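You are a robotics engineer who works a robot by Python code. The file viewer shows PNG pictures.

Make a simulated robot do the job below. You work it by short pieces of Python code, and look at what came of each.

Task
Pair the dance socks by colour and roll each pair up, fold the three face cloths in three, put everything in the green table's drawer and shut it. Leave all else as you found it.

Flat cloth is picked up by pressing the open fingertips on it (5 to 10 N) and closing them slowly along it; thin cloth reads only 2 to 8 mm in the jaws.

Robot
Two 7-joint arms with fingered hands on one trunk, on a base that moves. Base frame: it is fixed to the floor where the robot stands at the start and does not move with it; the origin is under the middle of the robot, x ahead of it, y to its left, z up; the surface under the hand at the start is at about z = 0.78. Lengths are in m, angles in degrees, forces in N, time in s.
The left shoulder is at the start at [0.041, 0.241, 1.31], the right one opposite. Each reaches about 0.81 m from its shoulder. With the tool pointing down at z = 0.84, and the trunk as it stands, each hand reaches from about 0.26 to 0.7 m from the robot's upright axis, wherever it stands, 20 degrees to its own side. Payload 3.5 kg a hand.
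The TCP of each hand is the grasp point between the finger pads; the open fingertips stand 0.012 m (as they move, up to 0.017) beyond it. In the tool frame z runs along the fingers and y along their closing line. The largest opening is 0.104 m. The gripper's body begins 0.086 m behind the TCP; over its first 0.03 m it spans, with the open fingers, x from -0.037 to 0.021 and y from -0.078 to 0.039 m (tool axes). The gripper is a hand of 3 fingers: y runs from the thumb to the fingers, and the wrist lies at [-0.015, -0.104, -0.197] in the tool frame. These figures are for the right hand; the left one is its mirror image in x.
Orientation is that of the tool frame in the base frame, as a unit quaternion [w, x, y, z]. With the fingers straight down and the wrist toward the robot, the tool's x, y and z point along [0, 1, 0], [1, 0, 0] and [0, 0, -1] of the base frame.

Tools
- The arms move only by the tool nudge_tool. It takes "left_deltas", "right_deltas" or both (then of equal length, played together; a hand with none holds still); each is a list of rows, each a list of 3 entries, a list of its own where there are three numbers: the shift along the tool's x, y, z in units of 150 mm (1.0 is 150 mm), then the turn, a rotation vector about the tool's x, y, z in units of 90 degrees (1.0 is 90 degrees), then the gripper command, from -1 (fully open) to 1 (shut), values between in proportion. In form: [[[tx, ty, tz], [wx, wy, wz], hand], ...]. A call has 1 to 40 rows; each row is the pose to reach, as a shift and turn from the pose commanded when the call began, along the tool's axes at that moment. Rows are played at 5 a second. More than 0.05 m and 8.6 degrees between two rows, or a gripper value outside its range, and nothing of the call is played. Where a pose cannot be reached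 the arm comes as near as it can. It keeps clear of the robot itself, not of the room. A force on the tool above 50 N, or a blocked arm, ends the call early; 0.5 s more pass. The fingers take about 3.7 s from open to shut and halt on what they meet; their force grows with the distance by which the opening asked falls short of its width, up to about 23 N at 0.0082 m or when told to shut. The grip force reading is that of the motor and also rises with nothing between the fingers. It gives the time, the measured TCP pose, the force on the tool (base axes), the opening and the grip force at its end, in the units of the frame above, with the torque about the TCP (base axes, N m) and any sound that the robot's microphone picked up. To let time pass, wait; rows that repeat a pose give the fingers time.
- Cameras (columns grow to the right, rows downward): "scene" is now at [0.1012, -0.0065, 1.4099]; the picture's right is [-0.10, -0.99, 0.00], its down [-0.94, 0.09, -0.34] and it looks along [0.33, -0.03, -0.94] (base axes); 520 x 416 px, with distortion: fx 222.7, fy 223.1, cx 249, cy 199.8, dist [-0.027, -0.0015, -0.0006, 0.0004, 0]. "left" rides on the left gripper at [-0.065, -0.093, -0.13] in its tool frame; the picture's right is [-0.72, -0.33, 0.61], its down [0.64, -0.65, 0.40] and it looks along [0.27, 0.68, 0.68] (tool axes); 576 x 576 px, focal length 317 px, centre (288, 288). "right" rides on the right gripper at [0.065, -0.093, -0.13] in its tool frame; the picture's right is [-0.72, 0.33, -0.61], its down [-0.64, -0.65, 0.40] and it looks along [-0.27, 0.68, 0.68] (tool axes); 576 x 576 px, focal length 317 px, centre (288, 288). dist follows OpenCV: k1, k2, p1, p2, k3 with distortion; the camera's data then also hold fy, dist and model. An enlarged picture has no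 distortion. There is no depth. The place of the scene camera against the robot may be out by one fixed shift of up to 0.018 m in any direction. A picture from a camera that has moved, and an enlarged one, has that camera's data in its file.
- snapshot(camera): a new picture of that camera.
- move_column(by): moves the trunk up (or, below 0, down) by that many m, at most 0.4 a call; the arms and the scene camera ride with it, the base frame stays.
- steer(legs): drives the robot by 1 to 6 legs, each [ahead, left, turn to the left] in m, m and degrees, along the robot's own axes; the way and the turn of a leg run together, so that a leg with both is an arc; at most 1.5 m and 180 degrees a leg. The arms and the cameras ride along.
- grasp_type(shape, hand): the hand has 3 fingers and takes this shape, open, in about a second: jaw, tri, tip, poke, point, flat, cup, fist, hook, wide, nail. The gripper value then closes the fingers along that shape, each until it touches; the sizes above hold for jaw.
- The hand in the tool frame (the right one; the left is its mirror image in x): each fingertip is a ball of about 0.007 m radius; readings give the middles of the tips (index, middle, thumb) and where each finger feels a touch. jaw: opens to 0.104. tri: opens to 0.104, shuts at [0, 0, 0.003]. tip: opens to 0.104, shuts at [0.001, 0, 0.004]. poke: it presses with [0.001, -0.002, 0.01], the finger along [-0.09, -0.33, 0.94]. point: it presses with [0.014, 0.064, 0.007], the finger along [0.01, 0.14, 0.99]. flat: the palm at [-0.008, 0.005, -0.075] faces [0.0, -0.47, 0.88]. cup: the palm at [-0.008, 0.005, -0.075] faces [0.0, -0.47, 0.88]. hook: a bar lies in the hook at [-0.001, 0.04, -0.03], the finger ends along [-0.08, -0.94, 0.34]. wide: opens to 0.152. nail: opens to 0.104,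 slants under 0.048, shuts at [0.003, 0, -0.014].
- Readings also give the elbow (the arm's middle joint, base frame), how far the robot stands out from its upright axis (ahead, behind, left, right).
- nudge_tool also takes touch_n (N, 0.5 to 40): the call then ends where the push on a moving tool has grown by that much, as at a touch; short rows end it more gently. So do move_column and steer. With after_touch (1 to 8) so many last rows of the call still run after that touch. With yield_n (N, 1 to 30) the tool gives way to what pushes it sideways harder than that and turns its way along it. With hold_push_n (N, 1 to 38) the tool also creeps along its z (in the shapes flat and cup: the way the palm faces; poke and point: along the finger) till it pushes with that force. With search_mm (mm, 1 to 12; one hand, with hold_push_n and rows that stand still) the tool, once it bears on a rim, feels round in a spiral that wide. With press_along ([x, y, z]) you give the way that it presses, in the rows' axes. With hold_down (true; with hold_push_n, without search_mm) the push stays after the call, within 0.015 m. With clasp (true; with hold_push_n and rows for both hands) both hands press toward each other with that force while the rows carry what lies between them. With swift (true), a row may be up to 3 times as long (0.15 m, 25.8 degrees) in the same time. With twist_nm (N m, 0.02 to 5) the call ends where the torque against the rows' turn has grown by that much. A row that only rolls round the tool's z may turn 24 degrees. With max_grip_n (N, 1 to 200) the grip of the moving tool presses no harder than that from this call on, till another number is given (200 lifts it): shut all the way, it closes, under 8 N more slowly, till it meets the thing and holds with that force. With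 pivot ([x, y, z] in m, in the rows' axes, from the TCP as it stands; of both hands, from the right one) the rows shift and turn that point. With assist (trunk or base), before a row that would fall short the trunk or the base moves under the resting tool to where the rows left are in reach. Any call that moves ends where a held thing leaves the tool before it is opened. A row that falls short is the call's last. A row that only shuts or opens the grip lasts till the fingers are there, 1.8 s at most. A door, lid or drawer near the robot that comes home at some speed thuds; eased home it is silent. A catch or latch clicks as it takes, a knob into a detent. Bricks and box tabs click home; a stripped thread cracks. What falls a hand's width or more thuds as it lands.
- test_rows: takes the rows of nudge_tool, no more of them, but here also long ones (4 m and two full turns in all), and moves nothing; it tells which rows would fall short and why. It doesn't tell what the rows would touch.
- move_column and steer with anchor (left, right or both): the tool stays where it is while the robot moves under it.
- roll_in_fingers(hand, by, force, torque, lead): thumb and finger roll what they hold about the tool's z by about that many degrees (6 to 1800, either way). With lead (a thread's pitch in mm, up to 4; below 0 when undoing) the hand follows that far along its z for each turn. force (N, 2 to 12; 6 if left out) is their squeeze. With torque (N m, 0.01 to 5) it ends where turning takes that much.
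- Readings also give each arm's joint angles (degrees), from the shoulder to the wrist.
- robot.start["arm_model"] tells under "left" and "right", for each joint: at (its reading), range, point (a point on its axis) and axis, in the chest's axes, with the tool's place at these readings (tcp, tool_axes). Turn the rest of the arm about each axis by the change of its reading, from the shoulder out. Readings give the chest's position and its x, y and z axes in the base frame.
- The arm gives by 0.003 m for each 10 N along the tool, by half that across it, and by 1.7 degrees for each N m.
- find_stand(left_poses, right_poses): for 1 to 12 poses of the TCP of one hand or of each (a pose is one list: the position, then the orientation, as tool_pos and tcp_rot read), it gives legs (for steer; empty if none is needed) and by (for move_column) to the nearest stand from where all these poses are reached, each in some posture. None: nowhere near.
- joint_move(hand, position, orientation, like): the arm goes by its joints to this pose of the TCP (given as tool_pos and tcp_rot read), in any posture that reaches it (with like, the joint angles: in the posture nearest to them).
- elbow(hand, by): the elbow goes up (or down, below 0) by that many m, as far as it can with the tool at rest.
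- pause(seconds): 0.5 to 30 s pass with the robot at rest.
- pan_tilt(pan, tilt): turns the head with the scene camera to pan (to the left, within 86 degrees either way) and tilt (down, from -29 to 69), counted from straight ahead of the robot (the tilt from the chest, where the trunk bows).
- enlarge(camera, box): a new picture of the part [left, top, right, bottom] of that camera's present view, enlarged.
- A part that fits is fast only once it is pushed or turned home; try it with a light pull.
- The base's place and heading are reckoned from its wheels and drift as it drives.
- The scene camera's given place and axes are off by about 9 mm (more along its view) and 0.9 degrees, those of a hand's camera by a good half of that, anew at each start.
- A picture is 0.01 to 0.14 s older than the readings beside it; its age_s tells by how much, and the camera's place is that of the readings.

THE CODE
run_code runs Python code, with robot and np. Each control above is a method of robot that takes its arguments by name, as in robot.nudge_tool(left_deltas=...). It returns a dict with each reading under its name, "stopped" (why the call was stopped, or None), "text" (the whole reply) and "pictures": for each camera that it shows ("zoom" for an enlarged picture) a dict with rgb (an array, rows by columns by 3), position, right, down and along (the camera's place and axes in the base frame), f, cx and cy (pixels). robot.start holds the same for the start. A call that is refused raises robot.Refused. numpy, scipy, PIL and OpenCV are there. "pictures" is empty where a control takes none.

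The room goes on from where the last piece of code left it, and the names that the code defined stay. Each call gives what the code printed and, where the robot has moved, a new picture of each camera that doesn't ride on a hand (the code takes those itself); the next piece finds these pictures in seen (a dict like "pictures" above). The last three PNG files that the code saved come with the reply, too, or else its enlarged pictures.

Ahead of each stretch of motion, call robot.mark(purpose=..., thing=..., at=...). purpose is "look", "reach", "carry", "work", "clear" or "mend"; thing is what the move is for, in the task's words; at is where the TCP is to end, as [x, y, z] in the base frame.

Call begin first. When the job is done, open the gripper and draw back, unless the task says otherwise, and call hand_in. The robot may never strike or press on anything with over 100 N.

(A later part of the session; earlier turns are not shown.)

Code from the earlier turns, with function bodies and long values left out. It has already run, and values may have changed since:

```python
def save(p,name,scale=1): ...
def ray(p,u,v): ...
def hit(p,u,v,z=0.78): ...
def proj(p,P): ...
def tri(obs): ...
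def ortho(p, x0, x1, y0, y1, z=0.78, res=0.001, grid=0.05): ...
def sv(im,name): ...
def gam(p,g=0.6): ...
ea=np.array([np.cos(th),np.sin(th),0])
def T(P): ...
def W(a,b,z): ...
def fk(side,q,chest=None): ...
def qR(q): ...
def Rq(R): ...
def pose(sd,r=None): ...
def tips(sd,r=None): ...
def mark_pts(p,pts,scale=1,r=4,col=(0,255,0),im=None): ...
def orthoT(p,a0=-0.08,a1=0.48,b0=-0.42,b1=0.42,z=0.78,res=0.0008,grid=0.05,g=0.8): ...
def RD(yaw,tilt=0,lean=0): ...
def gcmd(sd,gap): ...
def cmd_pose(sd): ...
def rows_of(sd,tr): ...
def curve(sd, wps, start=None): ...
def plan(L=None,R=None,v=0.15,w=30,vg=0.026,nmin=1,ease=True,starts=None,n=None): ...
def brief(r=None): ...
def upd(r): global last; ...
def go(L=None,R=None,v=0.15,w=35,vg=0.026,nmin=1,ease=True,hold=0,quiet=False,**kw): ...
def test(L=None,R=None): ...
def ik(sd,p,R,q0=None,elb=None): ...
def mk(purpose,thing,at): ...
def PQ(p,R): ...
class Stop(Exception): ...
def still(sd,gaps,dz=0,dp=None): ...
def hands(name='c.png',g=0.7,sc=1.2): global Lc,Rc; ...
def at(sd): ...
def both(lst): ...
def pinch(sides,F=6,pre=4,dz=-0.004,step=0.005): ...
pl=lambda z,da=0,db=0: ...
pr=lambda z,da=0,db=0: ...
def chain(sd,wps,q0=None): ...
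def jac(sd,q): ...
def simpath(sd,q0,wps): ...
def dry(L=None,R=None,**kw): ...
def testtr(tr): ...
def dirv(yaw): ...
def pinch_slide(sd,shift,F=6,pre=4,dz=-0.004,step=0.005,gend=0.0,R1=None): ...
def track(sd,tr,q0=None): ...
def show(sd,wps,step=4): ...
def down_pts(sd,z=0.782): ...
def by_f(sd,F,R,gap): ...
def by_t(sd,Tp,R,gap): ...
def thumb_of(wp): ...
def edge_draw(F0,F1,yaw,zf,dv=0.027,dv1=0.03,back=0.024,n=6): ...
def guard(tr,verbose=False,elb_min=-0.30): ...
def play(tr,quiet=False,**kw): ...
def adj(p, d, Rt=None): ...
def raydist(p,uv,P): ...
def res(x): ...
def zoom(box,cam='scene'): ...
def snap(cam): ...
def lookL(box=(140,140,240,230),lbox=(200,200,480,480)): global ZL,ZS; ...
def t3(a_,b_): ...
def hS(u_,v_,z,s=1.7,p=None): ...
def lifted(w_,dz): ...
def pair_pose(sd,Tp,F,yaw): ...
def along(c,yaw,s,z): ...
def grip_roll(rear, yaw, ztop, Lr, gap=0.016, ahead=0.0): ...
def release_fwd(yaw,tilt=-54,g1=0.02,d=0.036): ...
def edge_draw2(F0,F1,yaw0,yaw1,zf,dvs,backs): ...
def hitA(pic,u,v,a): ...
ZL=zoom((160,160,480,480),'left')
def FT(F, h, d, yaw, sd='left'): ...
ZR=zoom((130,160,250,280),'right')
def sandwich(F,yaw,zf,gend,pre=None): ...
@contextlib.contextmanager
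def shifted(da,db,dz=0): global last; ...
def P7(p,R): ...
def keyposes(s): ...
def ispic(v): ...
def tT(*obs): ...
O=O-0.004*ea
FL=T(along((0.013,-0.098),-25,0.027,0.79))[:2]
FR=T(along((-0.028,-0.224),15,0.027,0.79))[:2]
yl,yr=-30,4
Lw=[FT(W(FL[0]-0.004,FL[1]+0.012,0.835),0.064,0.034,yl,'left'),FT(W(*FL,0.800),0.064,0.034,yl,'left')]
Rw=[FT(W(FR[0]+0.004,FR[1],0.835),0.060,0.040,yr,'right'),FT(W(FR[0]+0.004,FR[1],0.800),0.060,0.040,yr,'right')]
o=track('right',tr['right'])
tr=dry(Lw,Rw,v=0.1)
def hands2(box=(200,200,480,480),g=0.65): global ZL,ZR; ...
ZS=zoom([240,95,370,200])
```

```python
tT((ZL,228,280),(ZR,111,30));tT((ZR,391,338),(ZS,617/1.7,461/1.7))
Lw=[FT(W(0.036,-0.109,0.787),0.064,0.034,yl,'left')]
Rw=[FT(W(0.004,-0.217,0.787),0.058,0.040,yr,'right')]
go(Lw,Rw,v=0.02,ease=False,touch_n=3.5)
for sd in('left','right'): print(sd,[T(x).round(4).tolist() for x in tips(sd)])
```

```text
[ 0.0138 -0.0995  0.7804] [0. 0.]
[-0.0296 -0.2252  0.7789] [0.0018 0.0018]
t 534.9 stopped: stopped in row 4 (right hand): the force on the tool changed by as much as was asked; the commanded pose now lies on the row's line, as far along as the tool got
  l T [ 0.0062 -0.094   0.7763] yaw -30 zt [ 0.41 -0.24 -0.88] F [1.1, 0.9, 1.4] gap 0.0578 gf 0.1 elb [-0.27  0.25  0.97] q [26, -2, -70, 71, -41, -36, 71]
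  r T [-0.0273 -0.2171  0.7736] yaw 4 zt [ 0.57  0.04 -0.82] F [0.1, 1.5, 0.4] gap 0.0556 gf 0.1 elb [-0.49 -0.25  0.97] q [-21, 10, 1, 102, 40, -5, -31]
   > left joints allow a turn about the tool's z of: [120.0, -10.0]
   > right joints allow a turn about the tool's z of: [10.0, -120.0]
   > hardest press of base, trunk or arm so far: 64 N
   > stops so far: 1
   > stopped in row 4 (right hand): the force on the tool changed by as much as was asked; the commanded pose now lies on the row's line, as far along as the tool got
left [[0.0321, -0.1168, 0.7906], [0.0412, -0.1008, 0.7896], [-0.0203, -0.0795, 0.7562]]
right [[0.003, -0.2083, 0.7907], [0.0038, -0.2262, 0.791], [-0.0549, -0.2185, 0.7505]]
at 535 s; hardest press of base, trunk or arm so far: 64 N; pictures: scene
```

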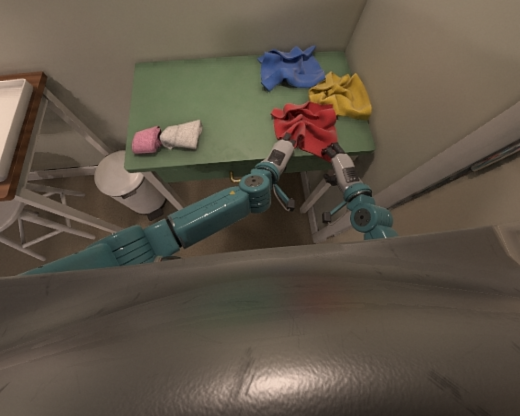

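```python
zf=0.7888
Lw=[FT(W(0.036,-0.109,zf),0.064,0.034,yl,'left'),FT(W(0.013,-0.088,zf),0.056,0.037,yl,'left'),FT(W(0.007,-0.080,zf),0.031,0.034,yl,'left'),by_f('left',W(0.002,-0.077,zf+0.0005),RD(yl,48),0.011)]
p,R,g=by_f('left',W(-0.001,-0.075,zf+0.0015),RD(yl,47),0.003);Lw.append((p,R,0.0))
Rw=[FT(W(0.004,-0.217,zf+0.001),0.057,0.040,yr,'right'),FT(W(0.004,-0.217,zf+0.001),0.048,0.039,yr,'right'),FT(W(0.003,-0.217,zf+0.001),0.029,0.034,yr,'right'),by_f('right',W(0.001,-0.217,zf+0.001),RD(yr,48),0.011)]
p,R,g=by_f('right',W(0.0,-0.217,zf+0.0015),RD(yr,47),0.003);Rw.append((p,R,0.0))
tr=dry(Lw,Rw,v=0.05)
for sd in tr: tr[sd]+=[tr[sd][-1]]*2
testtr(tr)
```

```text
left n 14 elbow b 0.25..0.28 zmin 0.96 wrist amax -0.15 bmin 0.01 zmin 0.83 cam zmin 0.794 err 0.000 qmin [ 19  -2 -75  64 -93 -39  72] qmax [ 26   3 -68  75 -42 -33 120]
right n 14 elbow b -0.30..-0.25 zmin 0.97 wrist amax -0.22 bmin -0.25 zmin 0.83 cam zmin 0.790 err 0.000 qmin [-20  11 -14  89  40  -3 -30] qmax [-16  21   0 101  42  25 -22]
every row is in reach
at 535 s; hardest press of base, trunk or arm so far: 64 N; pictures: scene
```

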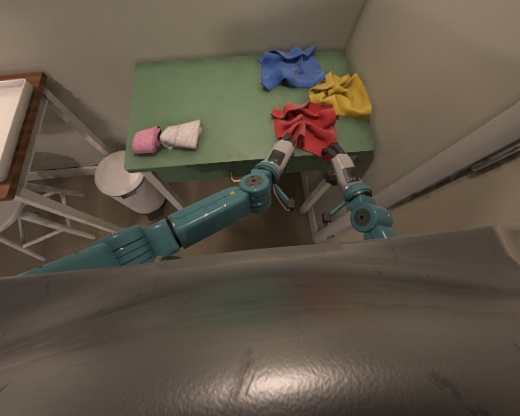

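```python
Rw=[FT(W(0.004,-0.217,zf+0.001),0.057,0.040,3,'right'),FT(W(0.004,-0.217,zf+0.001),0.048,0.038,2,'right'),FT(W(0.003,-0.217,zf+0.001),0.031,0.032,1,'right'),by_f('right',W(0.001,-0.217,zf+0.001),RD(0,46),0.011)]
p,R,g=by_f('right',W(0.0,-0.217,zf+0.0015),RD(0,45),0.003);Rw.append((p,R,0.0))
tr=dry(Lw,Rw,v=0.05)
for sd in tr: tr[sd]+=[tr[sd][-1]]*2
mk('work','red face cloth',W(-0.008,-0.075,0.783))
play(tr,max_grip_n=16)
hands2((180,180,500,500))
ZS=zoom([240,95,370,200]);save(gam(ZS,0.6),'a.png',1.7)
for sd in('left','right'): print(sd,[T(x).round(4).tolist() for x in tips(sd)])
```

```text
left n 14 elbow b 0.25..0.28 zmin 0.96 wrist amax -0.15 bmin 0.01 zmin 0.83 cam zmin 0.794 err 0.000 qmin [ 19  -2 -75  64 -93 -39  72] qmax [ 26   3 -68  75 -42 -33 120]
right n 14 elbow b -0.27..-0.24 zmin 0.97 wrist amax -0.22 bmin -0.24 zmin 0.84 cam zmin 0.801 err 0.000 qmin [-20   9  -7  93  39  -4 -31] qmax [-18  14   1 101  40  17 -27]
t 538.6 stopped: None
  l T [-0.0088 -0.0724  0.7875] yaw -30 zt [ 0.63 -0.36 -0.68] F [2.6, 0.6, 3.6] gap 0.0 gf 16.0 elb [-0.3   0.28  0.96] q [21, 3, -72, 69, -88, -37, 113]
  r T [-0.0087 -0.2142  0.7881] yaw 0 zt [ 0.7   0.   -0.71] F [-0.5, 1.5, 3.1] gap 0.0 gf 16.6 elb [-0.48 -0.25  0.97] q [-18, 11, -4, 96, 40, 12, -29]
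   > left_mean force: [2.23, 0.97, 2.09]
   > right_mean force: [-0.61, 1.69, 3.04]
   > left joints allow a turn about the tool's z of: [130.0, -20.0]
   > right joints allow a turn about the tool's z of: [10.0, -130.0]
   > hardest press of base, trunk or arm so far: 64 N
   > stops so far: 1
left [[-0.0073, -0.082, 0.7879], [0.0035, -0.0664, 0.7885], [-0.012, -0.0707, 0.7782]]
right [[-0.0018, -0.2074, 0.7885], [-0.002, -0.2256, 0.7876], [-0.0119, -0.2143, 0.7797]]
at 539 s; hardest press of base, trunk or arm so far: 64 N; pictures: scene, c.png, a.png
```

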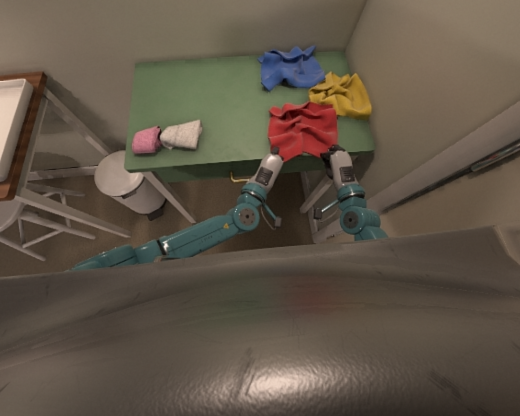

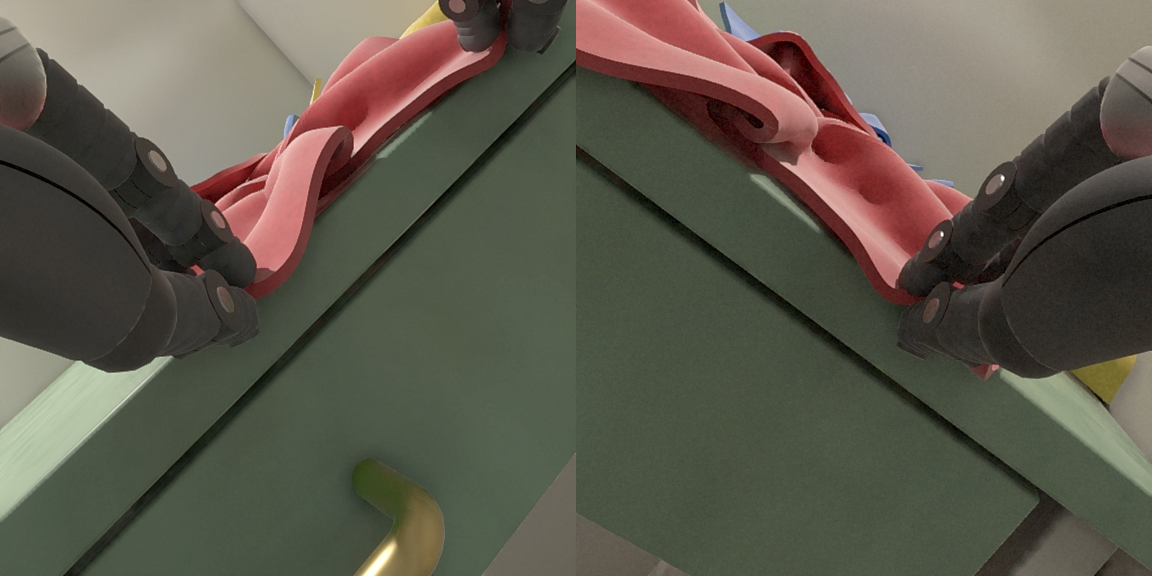

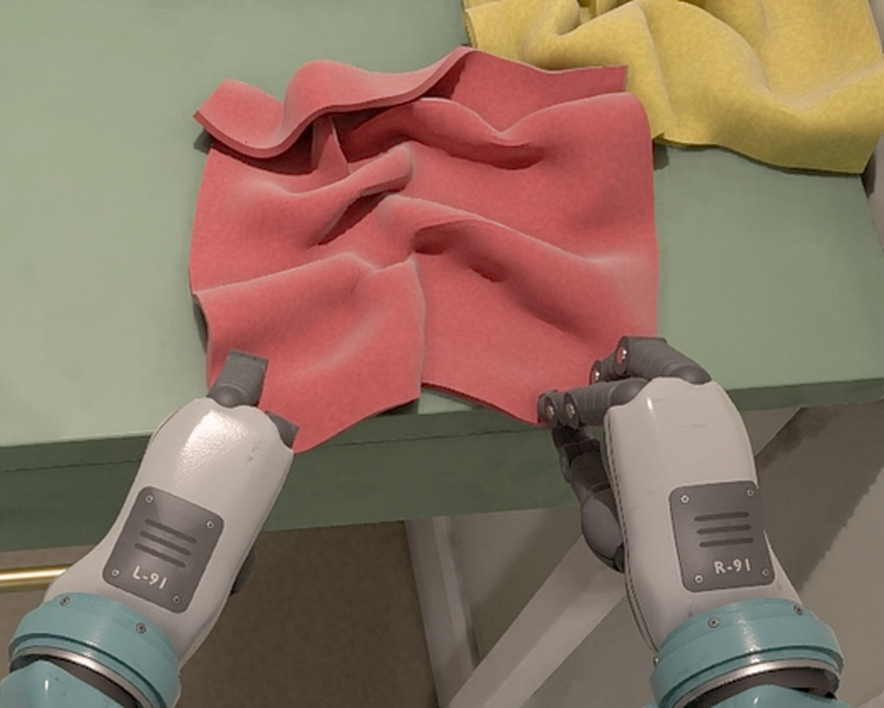

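```python
def pairw(a,bc,half,z,tilt,yl=0,yr=0,ll=-20,lr=15,g=None):
    return (W(a,bc+half,z),RD(yl,tilt,ll),g),(W(a,bc-half,z),RD(yr,tilt,lr),g)
def both(ws): return [w[0] for w in ws],[w[1] for w in ws]
ws=[pairw(-0.005,-0.135,0.078,0.83,38,-25,0,-5,3),pairw(0.005,-0.08,0.09,0.93,20,-12,0,-15,8),pairw(-0.02,-0.02,0.095,1.02,5,0,0,-22,12)]
Lw,Rw=both(ws)
try:
    tr=dry(Lw,Rw,v=0.12)
except Stop as e: print(e)
testtr(tr)
```

```text
left n 13 elbow b 0.28..0.36 zmin 0.96 wrist amax -0.14 bmin 0.05 zmin 0.86 cam zmin 0.826 err 0.000 qmin [ 18   4 -69  74 -81 -98  59] qmax [ 35  18 -43 133  15 -34 104]
right n 13 elbow b -0.24..-0.10 zmin 0.95 wrist amax -0.14 bmin -0.24 zmin 0.87 cam zmin 0.830 err 0.000 qmin [ -20  -18   -1  100   -5 -111  -32] qmax [ 18  10  13 141  40   5  -6]
every row is in reach
at 539 s; hardest press of base, trunk or arm so far: 64 N; pictures: scene
```

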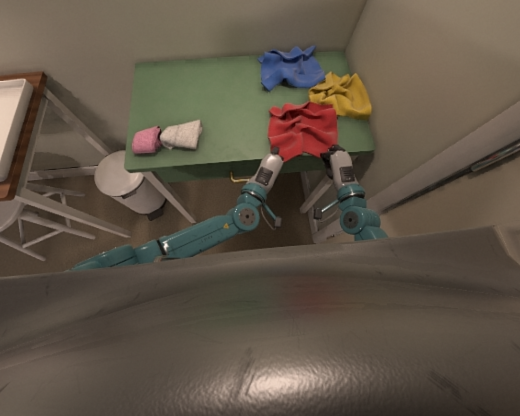

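```python
mk('work','red face cloth',W(-0.02,0.075,1.02))
play(tr)
hands()
ZS=zoom([150,40,400,240]);save(gam(ZS,0.7),'a.png',1.7)
```

```text
t 541.7 stopped: stopped in row 5 (right hand): the arm was blocked (forearm on something outside); the commanded pose is now the measured one
  l T [-0.0018 -0.0475  0.8473] yaw -27 zt [ 0.48 -0.34 -0.81] F [1.8, 1.0, 0.1] gap 0.0 gf 16.2 elb [-0.3   0.31  0.96] q [19, 9, -64, 94, -42, -39, 69]
  r T [-0.0028 -0.2079  0.8458] yaw 2 zt [ 0.58  0.08 -0.81] F [0.1, 0.8, -0.7] gap 0.0 gf 16.2 elb [-0.46 -0.33  0.99] q [-18, 29, -12, 115, -35, -23, 63]
   > left joints allow a turn about the tool's z of: [170.0, -20.0]
   > right joints allow a turn about the tool's z of: [40.0, -300.0]
   > the right forearm leant on something, up to 50 N
   > hardest press of base, trunk or arm so far: 64 N
   > stops so far: 2
   > stopped in row 5 (right hand): the arm was blocked (forearm on something outside); the commanded pose is now the measured one
Traceback (most recent call last):
  File "code206", line 2, in <module>
    play(tr)
    ~~~~^^^^
  File "code44", line 7, in play
    raise Stop(r['stopped'])
Stop: stopped in row 5 (right hand): the arm was blocked (forearm on something outside); the commanded pose is now the measured one
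at 542 s; hardest press of base, trunk or arm so far: 64 N; pictures: scene
```

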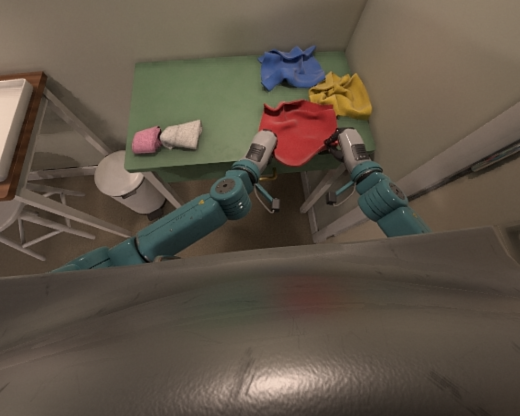

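```python
mk('carry','red face cloth',W(0.0,0.06,0.847))
r=upd(robot.steer(legs=[[0.0,0.11,0]]));brief();print(r['robot x, y, heading'],r['stands out'])
ZS=zoom([150,20,430,220]);save(gam(ZS,0.7),'a.png',1.7)
```

```text
t 543.3 stopped: None
  l T [-0.0026  0.0598  0.8468] yaw -27 zt [ 0.49 -0.33 -0.81] F [1.9, 1.0, -0.1] gap 0.0 gf 16.2 elb [-0.3   0.42  0.96] q [19, 9, -64, 94, -43, -39, 70]
  r T [-0.0033 -0.1007  0.8457] yaw 2 zt [ 0.58  0.07 -0.81] F [0.1, 0.7, -0.7] gap 0.0 gf 15.7 elb [-0.46 -0.23  0.99] q [-17, 29, -13, 115, -35, -23, 63]
   > hardest press of base, trunk or arm so far: 64 N
   > stops so far: 2
[-0.1208, 0.1701, -9.9] [0.47, 0.24, 0.33, 0.45]
at 543 s; hardest press of base, trunk or arm so far: 64 N; pictures: scene, a.png
```

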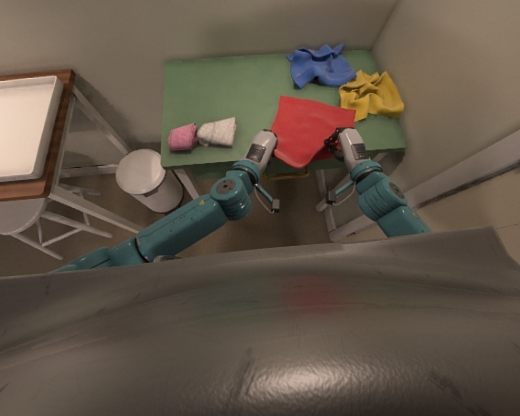

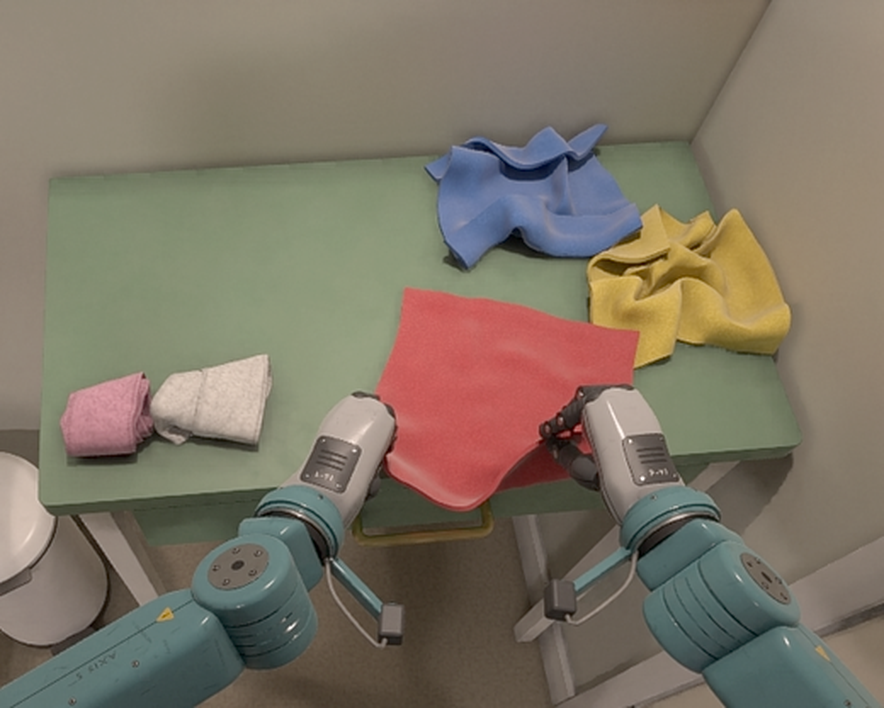

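```python
ZS=zoom([240,70,400,198]);sv(orthoT(ZS,a0=-0.1,a1=0.32,b0=-0.32,b1=0.18,z=0.783,res=0.0005),'a.png')
hands()
```

```text
at 543 s; hardest press of base, trunk or arm so far: 64 N; pictures: a.png, c.png
```

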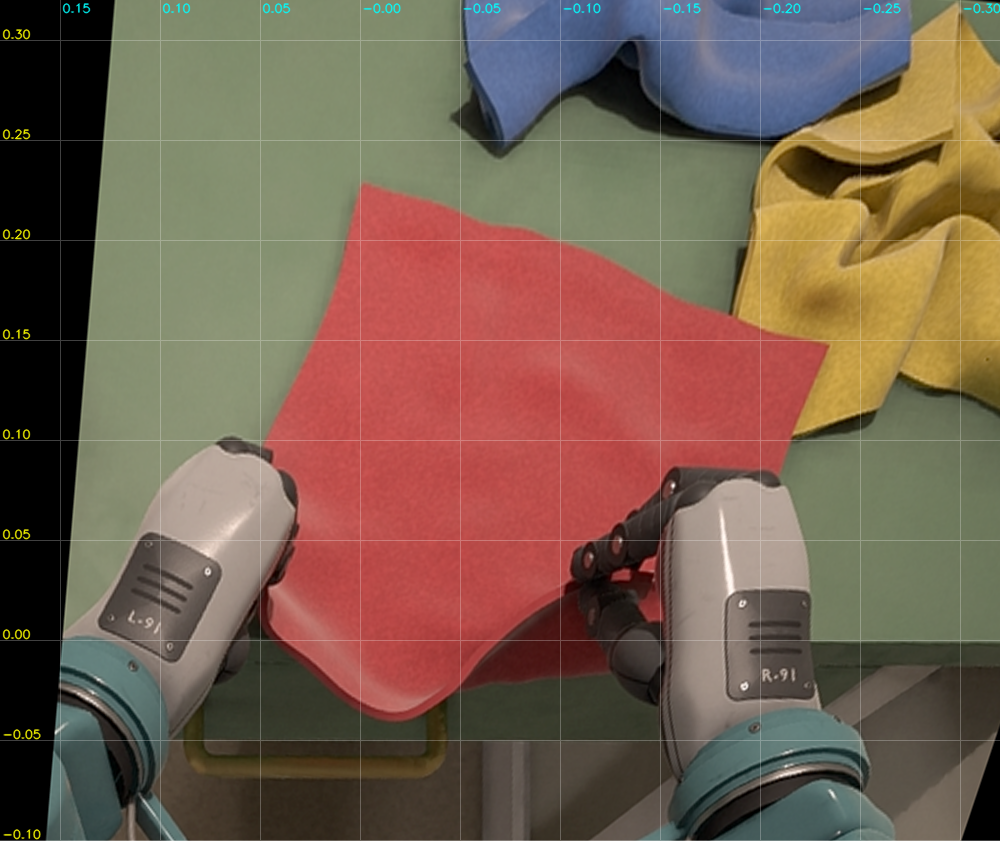

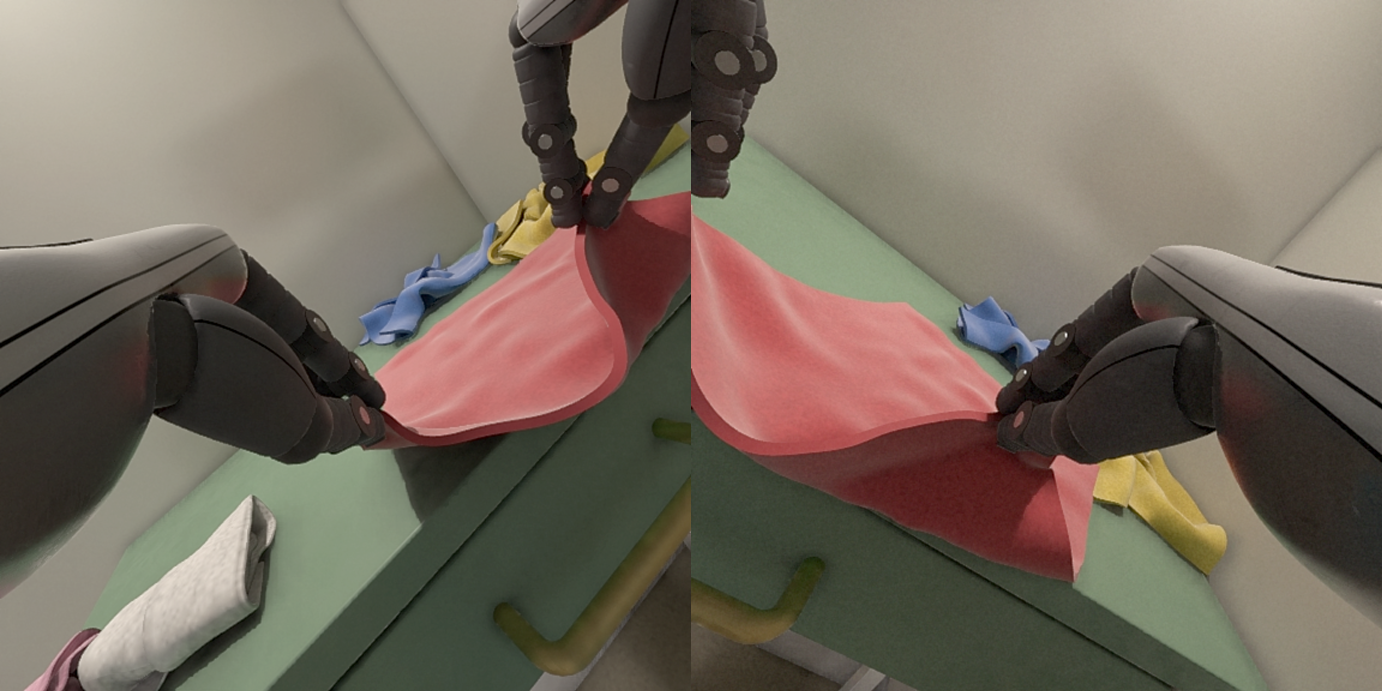

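```python
bc=0.0
ws=[pairw(0.04,-0.018,0.092,0.92,28,-20,3,-12,6),pairw(0.11,-0.008,0.101,1.0,18,-12,4,-18,12),pairw(0.175,bc,0.103,1.04,12,-8,4,-20,15),pairw(0.215,bc,0.103,1.04,12,-8,4,-20,15)]
Lw,Rw=both(ws)
tr=dry(Lw,Rw,v=0.12)
o=track('right',tr['right']);print(np.array([np.r_[x[1],x[0]] for x in o]).round(2))
testtr(tr)
```

```text
left n 14 elbow b 0.38..0.43 zmin 0.96 wrist amax 0.09 bmin 0.17 zmin 0.96 cam zmin 0.918 err 0.000 qmin [ 21   0 -64  67 -38 -68  43] qmax [ 65  12 -46 104  27 -41  67]
right n 14 elbow b -0.33..-0.24 zmin 1.00 wrist amax 0.08 bmin -0.18 zmin 0.96 cam zmin 0.915 err 0.000 qmin [-15  33 -38  82 -30 -60  24] qmax [ 58  57 -14 123  53 -27  62]
Traceback (most recent call last):
  File "code209", line 4, in <module>
    tr=dry(Lw,Rw,v=0.12)
  File "code26", line 17, in dry
    tr=plan(L,R,**kw);guard(tr,True);return tr
                      ~~~~~^^^^^^^^^
  File "code41", line 10, in guard
    raise Stop('guard %s: elbow b %.3f..%.3f wrist b %.3f a %.3f cam %s'%(sd,eb_,ebm,wr[:,1].min(),wr[:,0].max(),cam.min(0)))
Stop: guard right: elbow b -0.331..-0.243 wrist b -0.178 a 0.079 cam [-0.15074845 -0.08234303  0.91494085]
at 543 s; hardest press of base, trunk or arm so far: 64 N; pictures: none, as the robot has not moved
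```

```python
mk('work','red face cloth',W(0.215,0.103,1.04))
r=upd(robot.elbow(hand='right',by=-0.03));brief()
tr=dry(Lw,Rw,v=0.12)
o=track('right',tr['right']);print(np.array([np.r_[x[1],x[0]] for x in o]).round(2))
testtr(tr)
```

```text
t 544.7 stopped: None
  l T [-0.0026  0.06    0.8469] yaw -27 zt [ 0.49 -0.34 -0.81] F [1.6, 1.3, 0.2] gap 0.0 gf 16.1 elb [-0.3   0.42  0.96] q [19, 9, -64, 94, -43, -39, 70]
  r T [-0.0036 -0.1005  0.8457] yaw 2 zt [ 0.58  0.07 -0.81] F [0.1, 1.3, -0.4] gap 0.0 gf 15.7 elb [-0.48 -0.14  0.97] q [-19, 9, 2, 115, 10, -18, 3]
   > hardest press of base, trunk or arm so far: 64 N
   > stops so far: 2
left n 14 elbow b 0.38..0.43 zmin 0.96 wrist amax 0.09 bmin 0.17 zmin 0.96 cam zmin 0.918 err 0.000 qmin [ 21   0 -64  67 -38 -68  43] qmax [ 65  12 -46 104  27 -41  67]
right n 14 elbow b -0.22..-0.14 zmin 0.97 wrist amax 0.08 bmin -0.18 zmin 0.96 cam zmin 0.915 err 0.000 qmin [-18  11  -8  82  11 -78   3] qmax [ 49  26   3 123  37 -22  12]
[[ -0.47  -0.14   0.97 -17.96  10.51   2.34 117.27  11.37 -22.32   3.43]
 [ -0.46  -0.16   0.97 -14.89  13.49   2.69 120.23  13.76 -30.18   4.71]
 [ -0.44  -0.17   0.97 -10.91  16.52   2.92 122.2   16.57 -37.87   5.97]
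 [ -0.41  -0.19   0.97  -6.18  19.38   2.9  123.09  19.64 -45.07   7.13]
 [ -0.38  -0.2    0.97  -0.76  21.53   2.79 122.95  22.8  -52.     8.62]
 [ -0.36  -0.21   0.97   5.24  23.3    2.36 121.75  25.99 -58.38  10.  ]
 [ -0.32  -0.21   0.98  11.64  24.65   1.56 119.43  29.11 -64.01  11.09]
 [ -0.29  -0.21   0.99  18.21  25.5    0.44 115.99  32.02 -68.74  11.76]
 [ -0.27  -0.22   1.    24.71  25.74  -0.95 111.67  34.2  -72.54  12.1 ]
 [ -0.24  -0.21   1.02  31.44  25.41  -2.62 106.66  35.48 -75.8   12.38]
 [ -0.21  -0.21   1.03  37.94  24.62  -4.35 100.43  36.43 -77.87  11.99]
 [ -0.19  -0.2    1.05  43.19  23.42  -5.92  93.17  36.85 -77.72  10.6 ]
 [ -0.17  -0.19   1.06  47.21  22.13  -7.22  86.1   36.5  -75.27   8.4 ]
 [ -0.17  -0.19   1.07  49.38  21.44  -7.81  82.16  36.4  -73.88   7.12]]
every row is in reach
at 545 s; hardest press of base, trunk or arm so far: 64 N; pictures: scene
```

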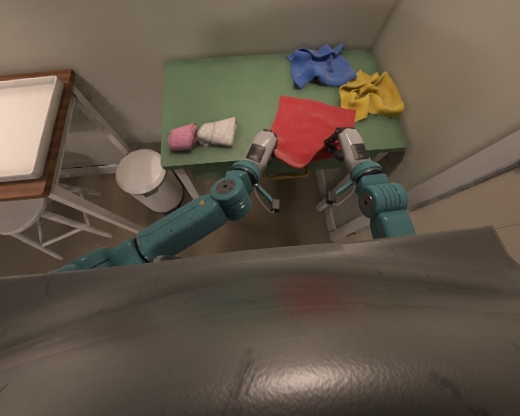

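```python
def playc(tr,cuts,lim=-0.27,**kw):
    N=len(next(iter(tr.values())));e=[0]+list(cuts)+[N]
    for i in range(len(e)-1):
        r=play({sd:t[e[i]:e[i+1]] for sd,t in tr.items()},quiet=True,**kw)
        eb_=T(r['right_elbow'])[1];print('elbow',round(eb_,3),np.round(r['right_joint angles']).astype(int).tolist())
        if eb_<lim and i<len(e)-2: brief();raise Stop('elbow')
    brief();return r
playc(tr,[6])
hands()
ZS=zoom([170,0,420,200]);save(gam(ZS,0.7),'a.png',1.7)
```

```text
elbow -0.2 [5, 22, 3, 122, 26, -59, 8]
elbow -0.189 [49, 21, -7, 82, 36, -74, 7]
t 549.1 stopped: None
  l T [0.2153 0.1031 1.0393] yaw -12 zt [ 0.14 -0.37 -0.92] F [1.3, 0.6, -0.6] gap 0.0 gf 15.8 elb [-0.12  0.37  1.12] q [65, 0, -45, 66, 26, -60, 42]
  r T [ 0.2145 -0.1028  1.0404] yaw 7 zt [ 0.18  0.28 -0.94] F [-0.1, 0.5, -0.7] gap 0.0 gf 15.9 elb [-0.17 -0.19  1.07] q [49, 21, -7, 82, 36, -74, 7]
   > left joints allow a turn about the tool's z of: [60.0, -60.0]
   > right joints allow a turn about the tool's z of: [110.0, -60.0]
   > hardest press of base, trunk or arm so far: 64 N
   > stops so far: 2
at 550 s; hardest press of base, trunk or arm so far: 64 N; pictures: scene, c.png, a.png
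```

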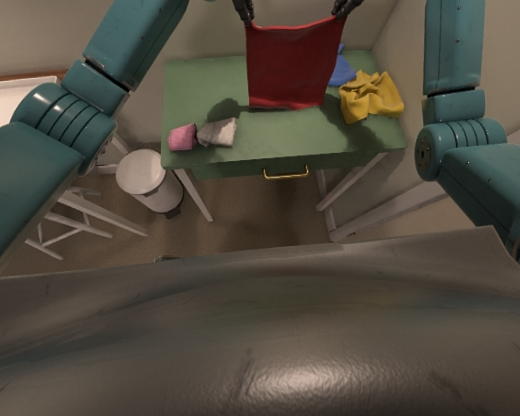

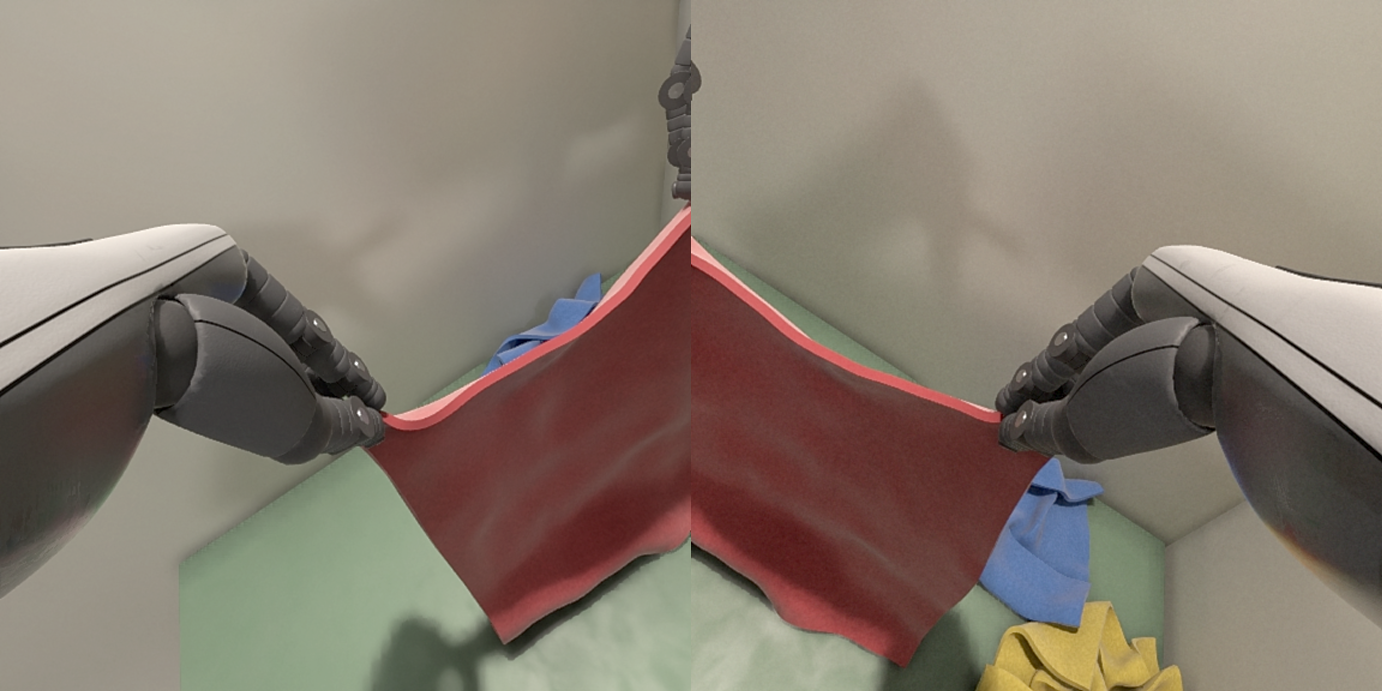

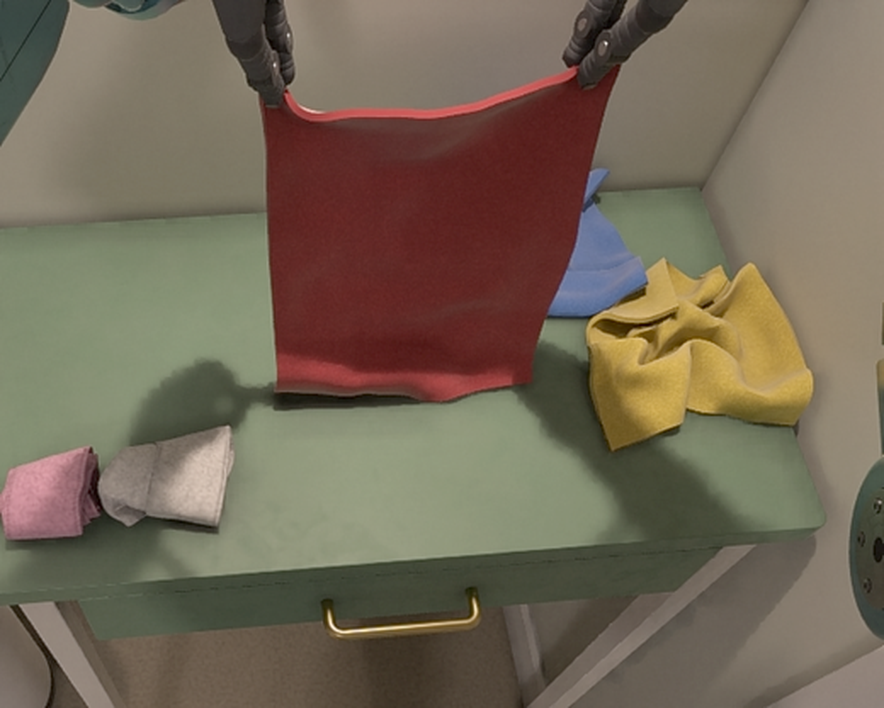

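```python
PL=snap('left');PR=snap('right')
tT((PL,507/1.2,643/1.2),(ZS,275/1.7,391/1.7))
tT((PR,214/1.2,666/1.2),(ZS,531/1.7,381/1.7))
tT((PL,660/1.2,552/1.2),(PR,(790-691)/1.2,622/1.2),(ZS,440/1.7,401/1.7))
print(hitA(ZS,618/1.7,68/1.7,0.215),hitA(ZS,262/1.7,103/1.7,0.215),hitA(ZS,430/1.7,112/1.7,0.205))
Z2=zoom([225,0,375,70]);save(gam(Z2,0.6),'a.png',1.7)
```

```text
[0.1748 0.1025 0.8004] [0.0042 0.0042]
[ 0.1847 -0.1397  0.7757] [0.0018 0.0018]
[ 0.1718 -0.0472  0.7707] [0.0044 0.002  0.0033]
[ 0.215      -0.12344725  1.02203051] [0.215      0.11059135 1.0153947 ] [2.05000000e-01 1.22930735e-04 1.00929114e+00]
at 550 s; hardest press of base, trunk or arm so far: 64 N; pictures: a.png
```

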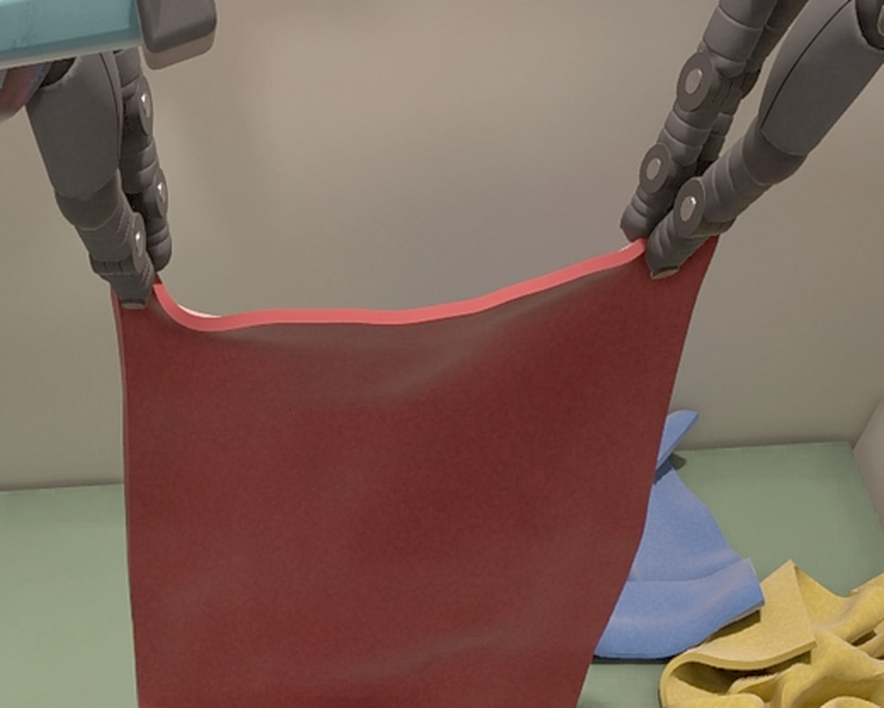

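```python
def pw(a,z,tilt,yl,yr,ll,lr,half=0.105,bc=0.0,dzr=0.004,dar=0.0):
    return (W(a,bc+half,z),RD(yl,tilt,ll),None),(W(a+dar,bc-half,z+dzr),RD(yr,tilt,lr),None)
ws=[pw(0.228,1.065,12,-8,4,-20,15),pw(0.238,1.068,12,-8,4,-20,15),pw(0.228,1.040,14,-9,4,-20,15),pw(0.19,1.015,17,-11,5,-20,14),pw(0.135,0.97,20,-14,6,-18,13),pw(0.075,0.915,23,-17,7,-16,11),pw(0.025,0.868,24,-19,8,-14,10)]
Lw,Rw=both(ws)
tr=dry(Lw,Rw,v=[0.05,0.04,0.06,0.10,0.11,0.11,0.10])
o=track('right',tr['right']);print(np.array([np.r_[x[1],x[0]] for x in o])[::3].round(2))
testtr(tr)
```

```text
left n 21 elbow b 0.36..0.45 zmin 0.97 wrist amax 0.11 bmin 0.20 zmin 1.00 cam zmin 0.960 err 0.000 qmin [ 24  -3 -55  58  -9 -61  38] qmax [ 71  14 -43 102  30 -45  51]
right n 21 elbow b -0.21..-0.18 zmin 0.97 wrist amax 0.10 bmin -0.18 zmin 1.00 cam zmin 0.961 err 0.000 qmin [ -7  20  -8  75  35 -76  -4] qmax [ 57  24   3 115  36 -41   7]
[[ -0.16  -0.19   1.07  50.11  21.07  -7.21  82.06  36.29 -74.83   6.72]
 [ -0.15  -0.19   1.09  55.24  20.58  -7.98  77.73  36.19 -75.9    6.21]
 [ -0.16  -0.19   1.08  52.45  20.38  -7.56  78.    36.1  -72.18   5.02]
 [ -0.21  -0.2    1.03  38.75  22.52  -4.74  92.53  36.3  -69.     5.86]
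 [ -0.27  -0.21   1.    23.93  23.73  -1.44 104.22  36.15 -63.39   5.22]
 [ -0.33  -0.21   0.98   9.62  23.48   1.17 111.67  35.02 -54.92   2.62]
 [ -0.39  -0.2    0.97  -2.44  22.96   2.59 114.91  35.26 -45.6   -1.34]]
every row is in reach
at 550 s; hardest press of base, trunk or arm so far: 64 N; pictures: scene
```

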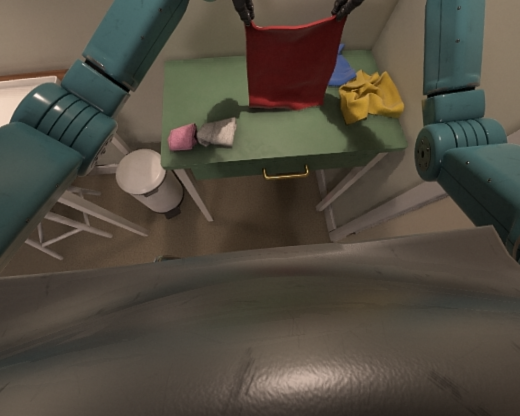

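```python
mk('work','red face cloth',W(0.025,0.105,0.868))
play(tr)
hands()
ZS=zoom([200,60,380,204]);sv(orthoT(ZS,a0=-0.1,a1=0.32,b0=-0.25,b1=0.25,z=0.783,res=0.0005),'a.png')
```

```text
t 554.6 stopped: None
  l T [0.025  0.1045 0.868 ] yaw -24 zt [ 0.29 -0.36 -0.89] F [2.3, 0.3, 0.3] gap 0.0 gf 16.2 elb [-0.27  0.45  0.98] q [26, 15, -58, 102, -10, -46, 54]
  r T [ 0.0256 -0.1049  0.872 ] yaw 12 zt [ 0.38  0.23 -0.9 ] F [0.6, 0.8, -0.3] gap 0.0 gf 16.5 elb [-0.42 -0.2   0.97] q [-8, 22, 3, 115, 36, -41, -4]
   > left joints allow a turn about the tool's z of: [330.0, -40.0]
   > right joints allow a turn about the tool's z of: [30.0, -280.0]
   > hardest press of base, trunk or arm so far: 64 N
   > stops so far: 2
at 555 s; hardest press of base, trunk or arm so far: 64 N; pictures: scene, c.png, a.png
```

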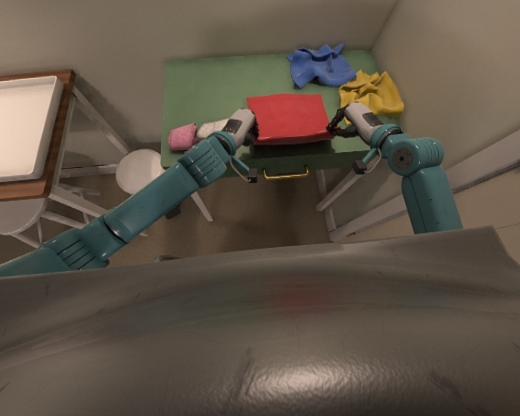

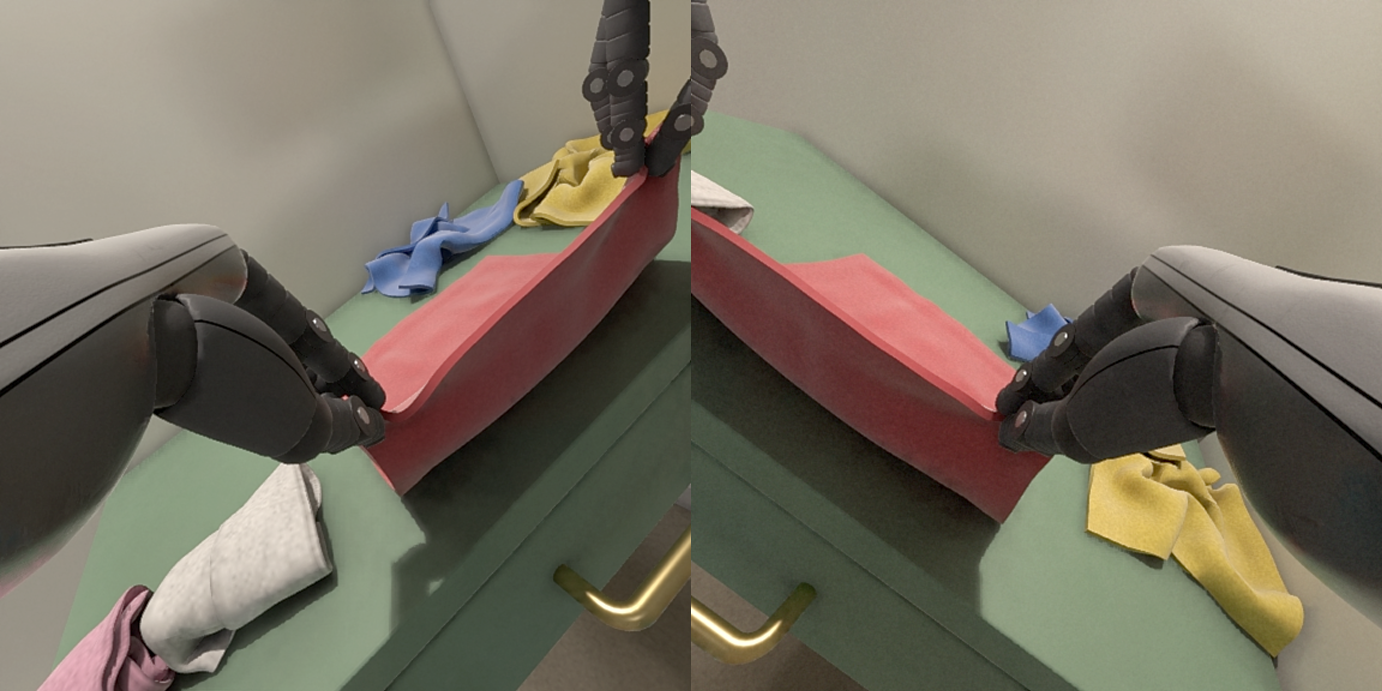

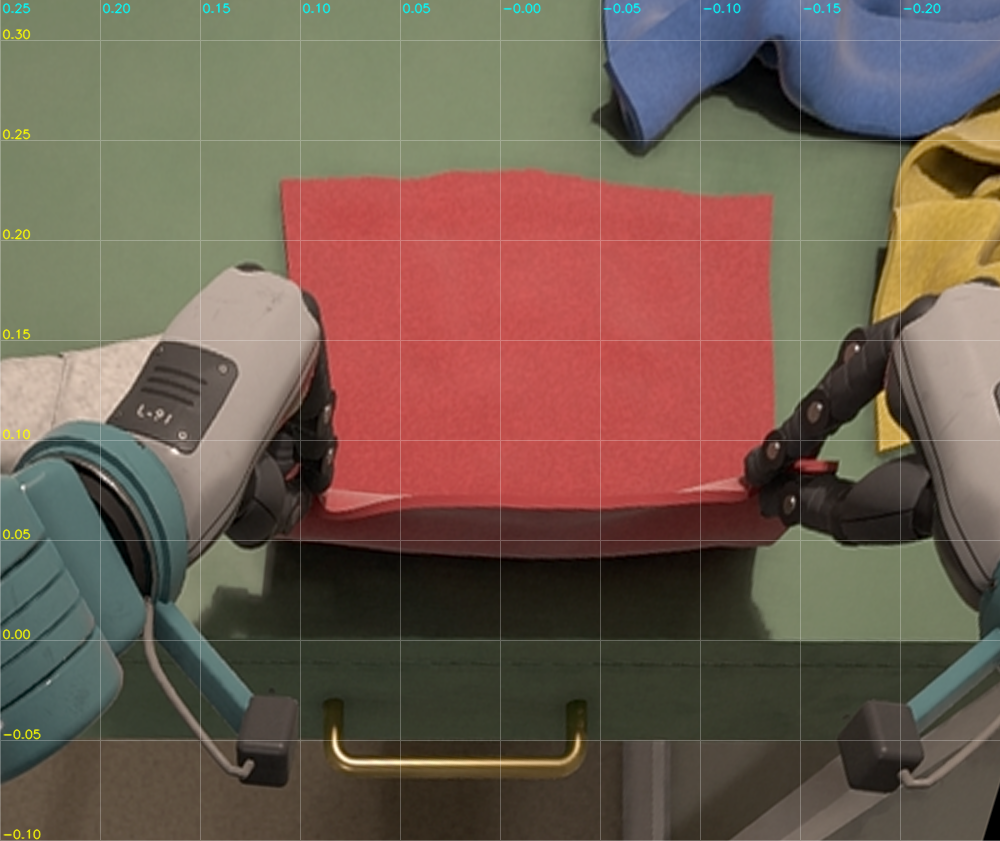

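```python
ws=[pw(0.058,0.860,10,-12,6,-14,10,dzr=0.003,dar=-0.002),pw(0.092,0.836,-6,-5,3,-14,10,dzr=0.002,dar=-0.003),pw(0.112,0.809,-18,0,0,-14,10,dzr=0.0,dar=-0.003)]
Lw,Rw=both(ws)
tr=dry(Lw,Rw,v=0.08,w=30)
o=track('right',tr['right']);print(np.array([np.r_[x[1],x[0]] for x in o])[::3].round(2))
testtr(tr)
```

```text
left n 9 elbow b 0.32..0.45 zmin 0.98 wrist amax 0.07 bmin 0.17 zmin 1.00 cam zmin 0.966 err 0.000 qmin [ 27 -10 -57  42  -7 -66  45] qmax [ 53  14 -47 101  24 -49  54]
right n 9 elbow b -0.20..-0.16 zmin 0.97 wrist amax 0.07 bmin -0.18 zmin 1.01 cam zmin 0.967 err 0.000 qmin [ -5  16 -10  69  26 -78  -2] qmax [ 36  22   3 115  34 -45   8]
[[ -0.4   -0.2    0.97  -4.86  22.08   2.55 114.66  34.04 -45.09  -1.78]
 [ -0.32  -0.19   0.97  11.72  21.23  -2.46 104.24  29.21 -65.46   5.57]
 [ -0.25  -0.18   1.    27.99  18.28  -7.94  83.25  26.86 -76.17   8.15]]
every row is in reach
at 555 s; hardest press of base, trunk or arm so far: 64 N; pictures: scene
```

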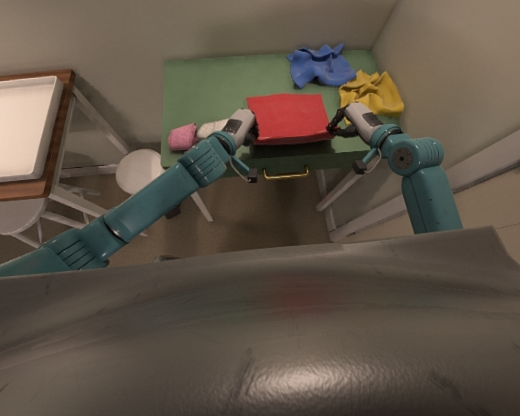

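```python
mk('work','red face cloth',W(0.112,0.105,0.809))
play(tr)
hands()
ZS=zoom([200,60,380,204]);sv(orthoT(ZS,a0=-0.05,a1=0.30,b0=-0.25,b1=0.25,z=0.788,res=0.0005),'a.png')
```

```text
t 557.0 stopped: None
  l T [0.1118 0.1045 0.8096] yaw 4 zt [-0.3  -0.24 -0.92] F [1.0, 0.3, 1.3] gap 0.0 gf 16.4 elb [-0.15  0.33  1.08] q [56, -8, -56, 42, 32, -61, 48]
  r T [ 0.1088 -0.105   0.8087] yaw -3 zt [-0.3   0.17 -0.94] F [0.0, 0.5, 0.4] gap 0.0 gf 15.6 elb [-0.21 -0.16  1.01] q [36, 16, -10, 69, 26, -78, 8]
   > left joints allow a turn about the tool's z of: [40.0, -20.0]
   > right joints allow a turn about the tool's z of: [80.0, -50.0]
   > hardest press of base, trunk or arm so far: 64 N
   > stops so far: 2
at 557 s; hardest press of base, trunk or arm so far: 64 N; pictures: scene, c.png, a.png
```

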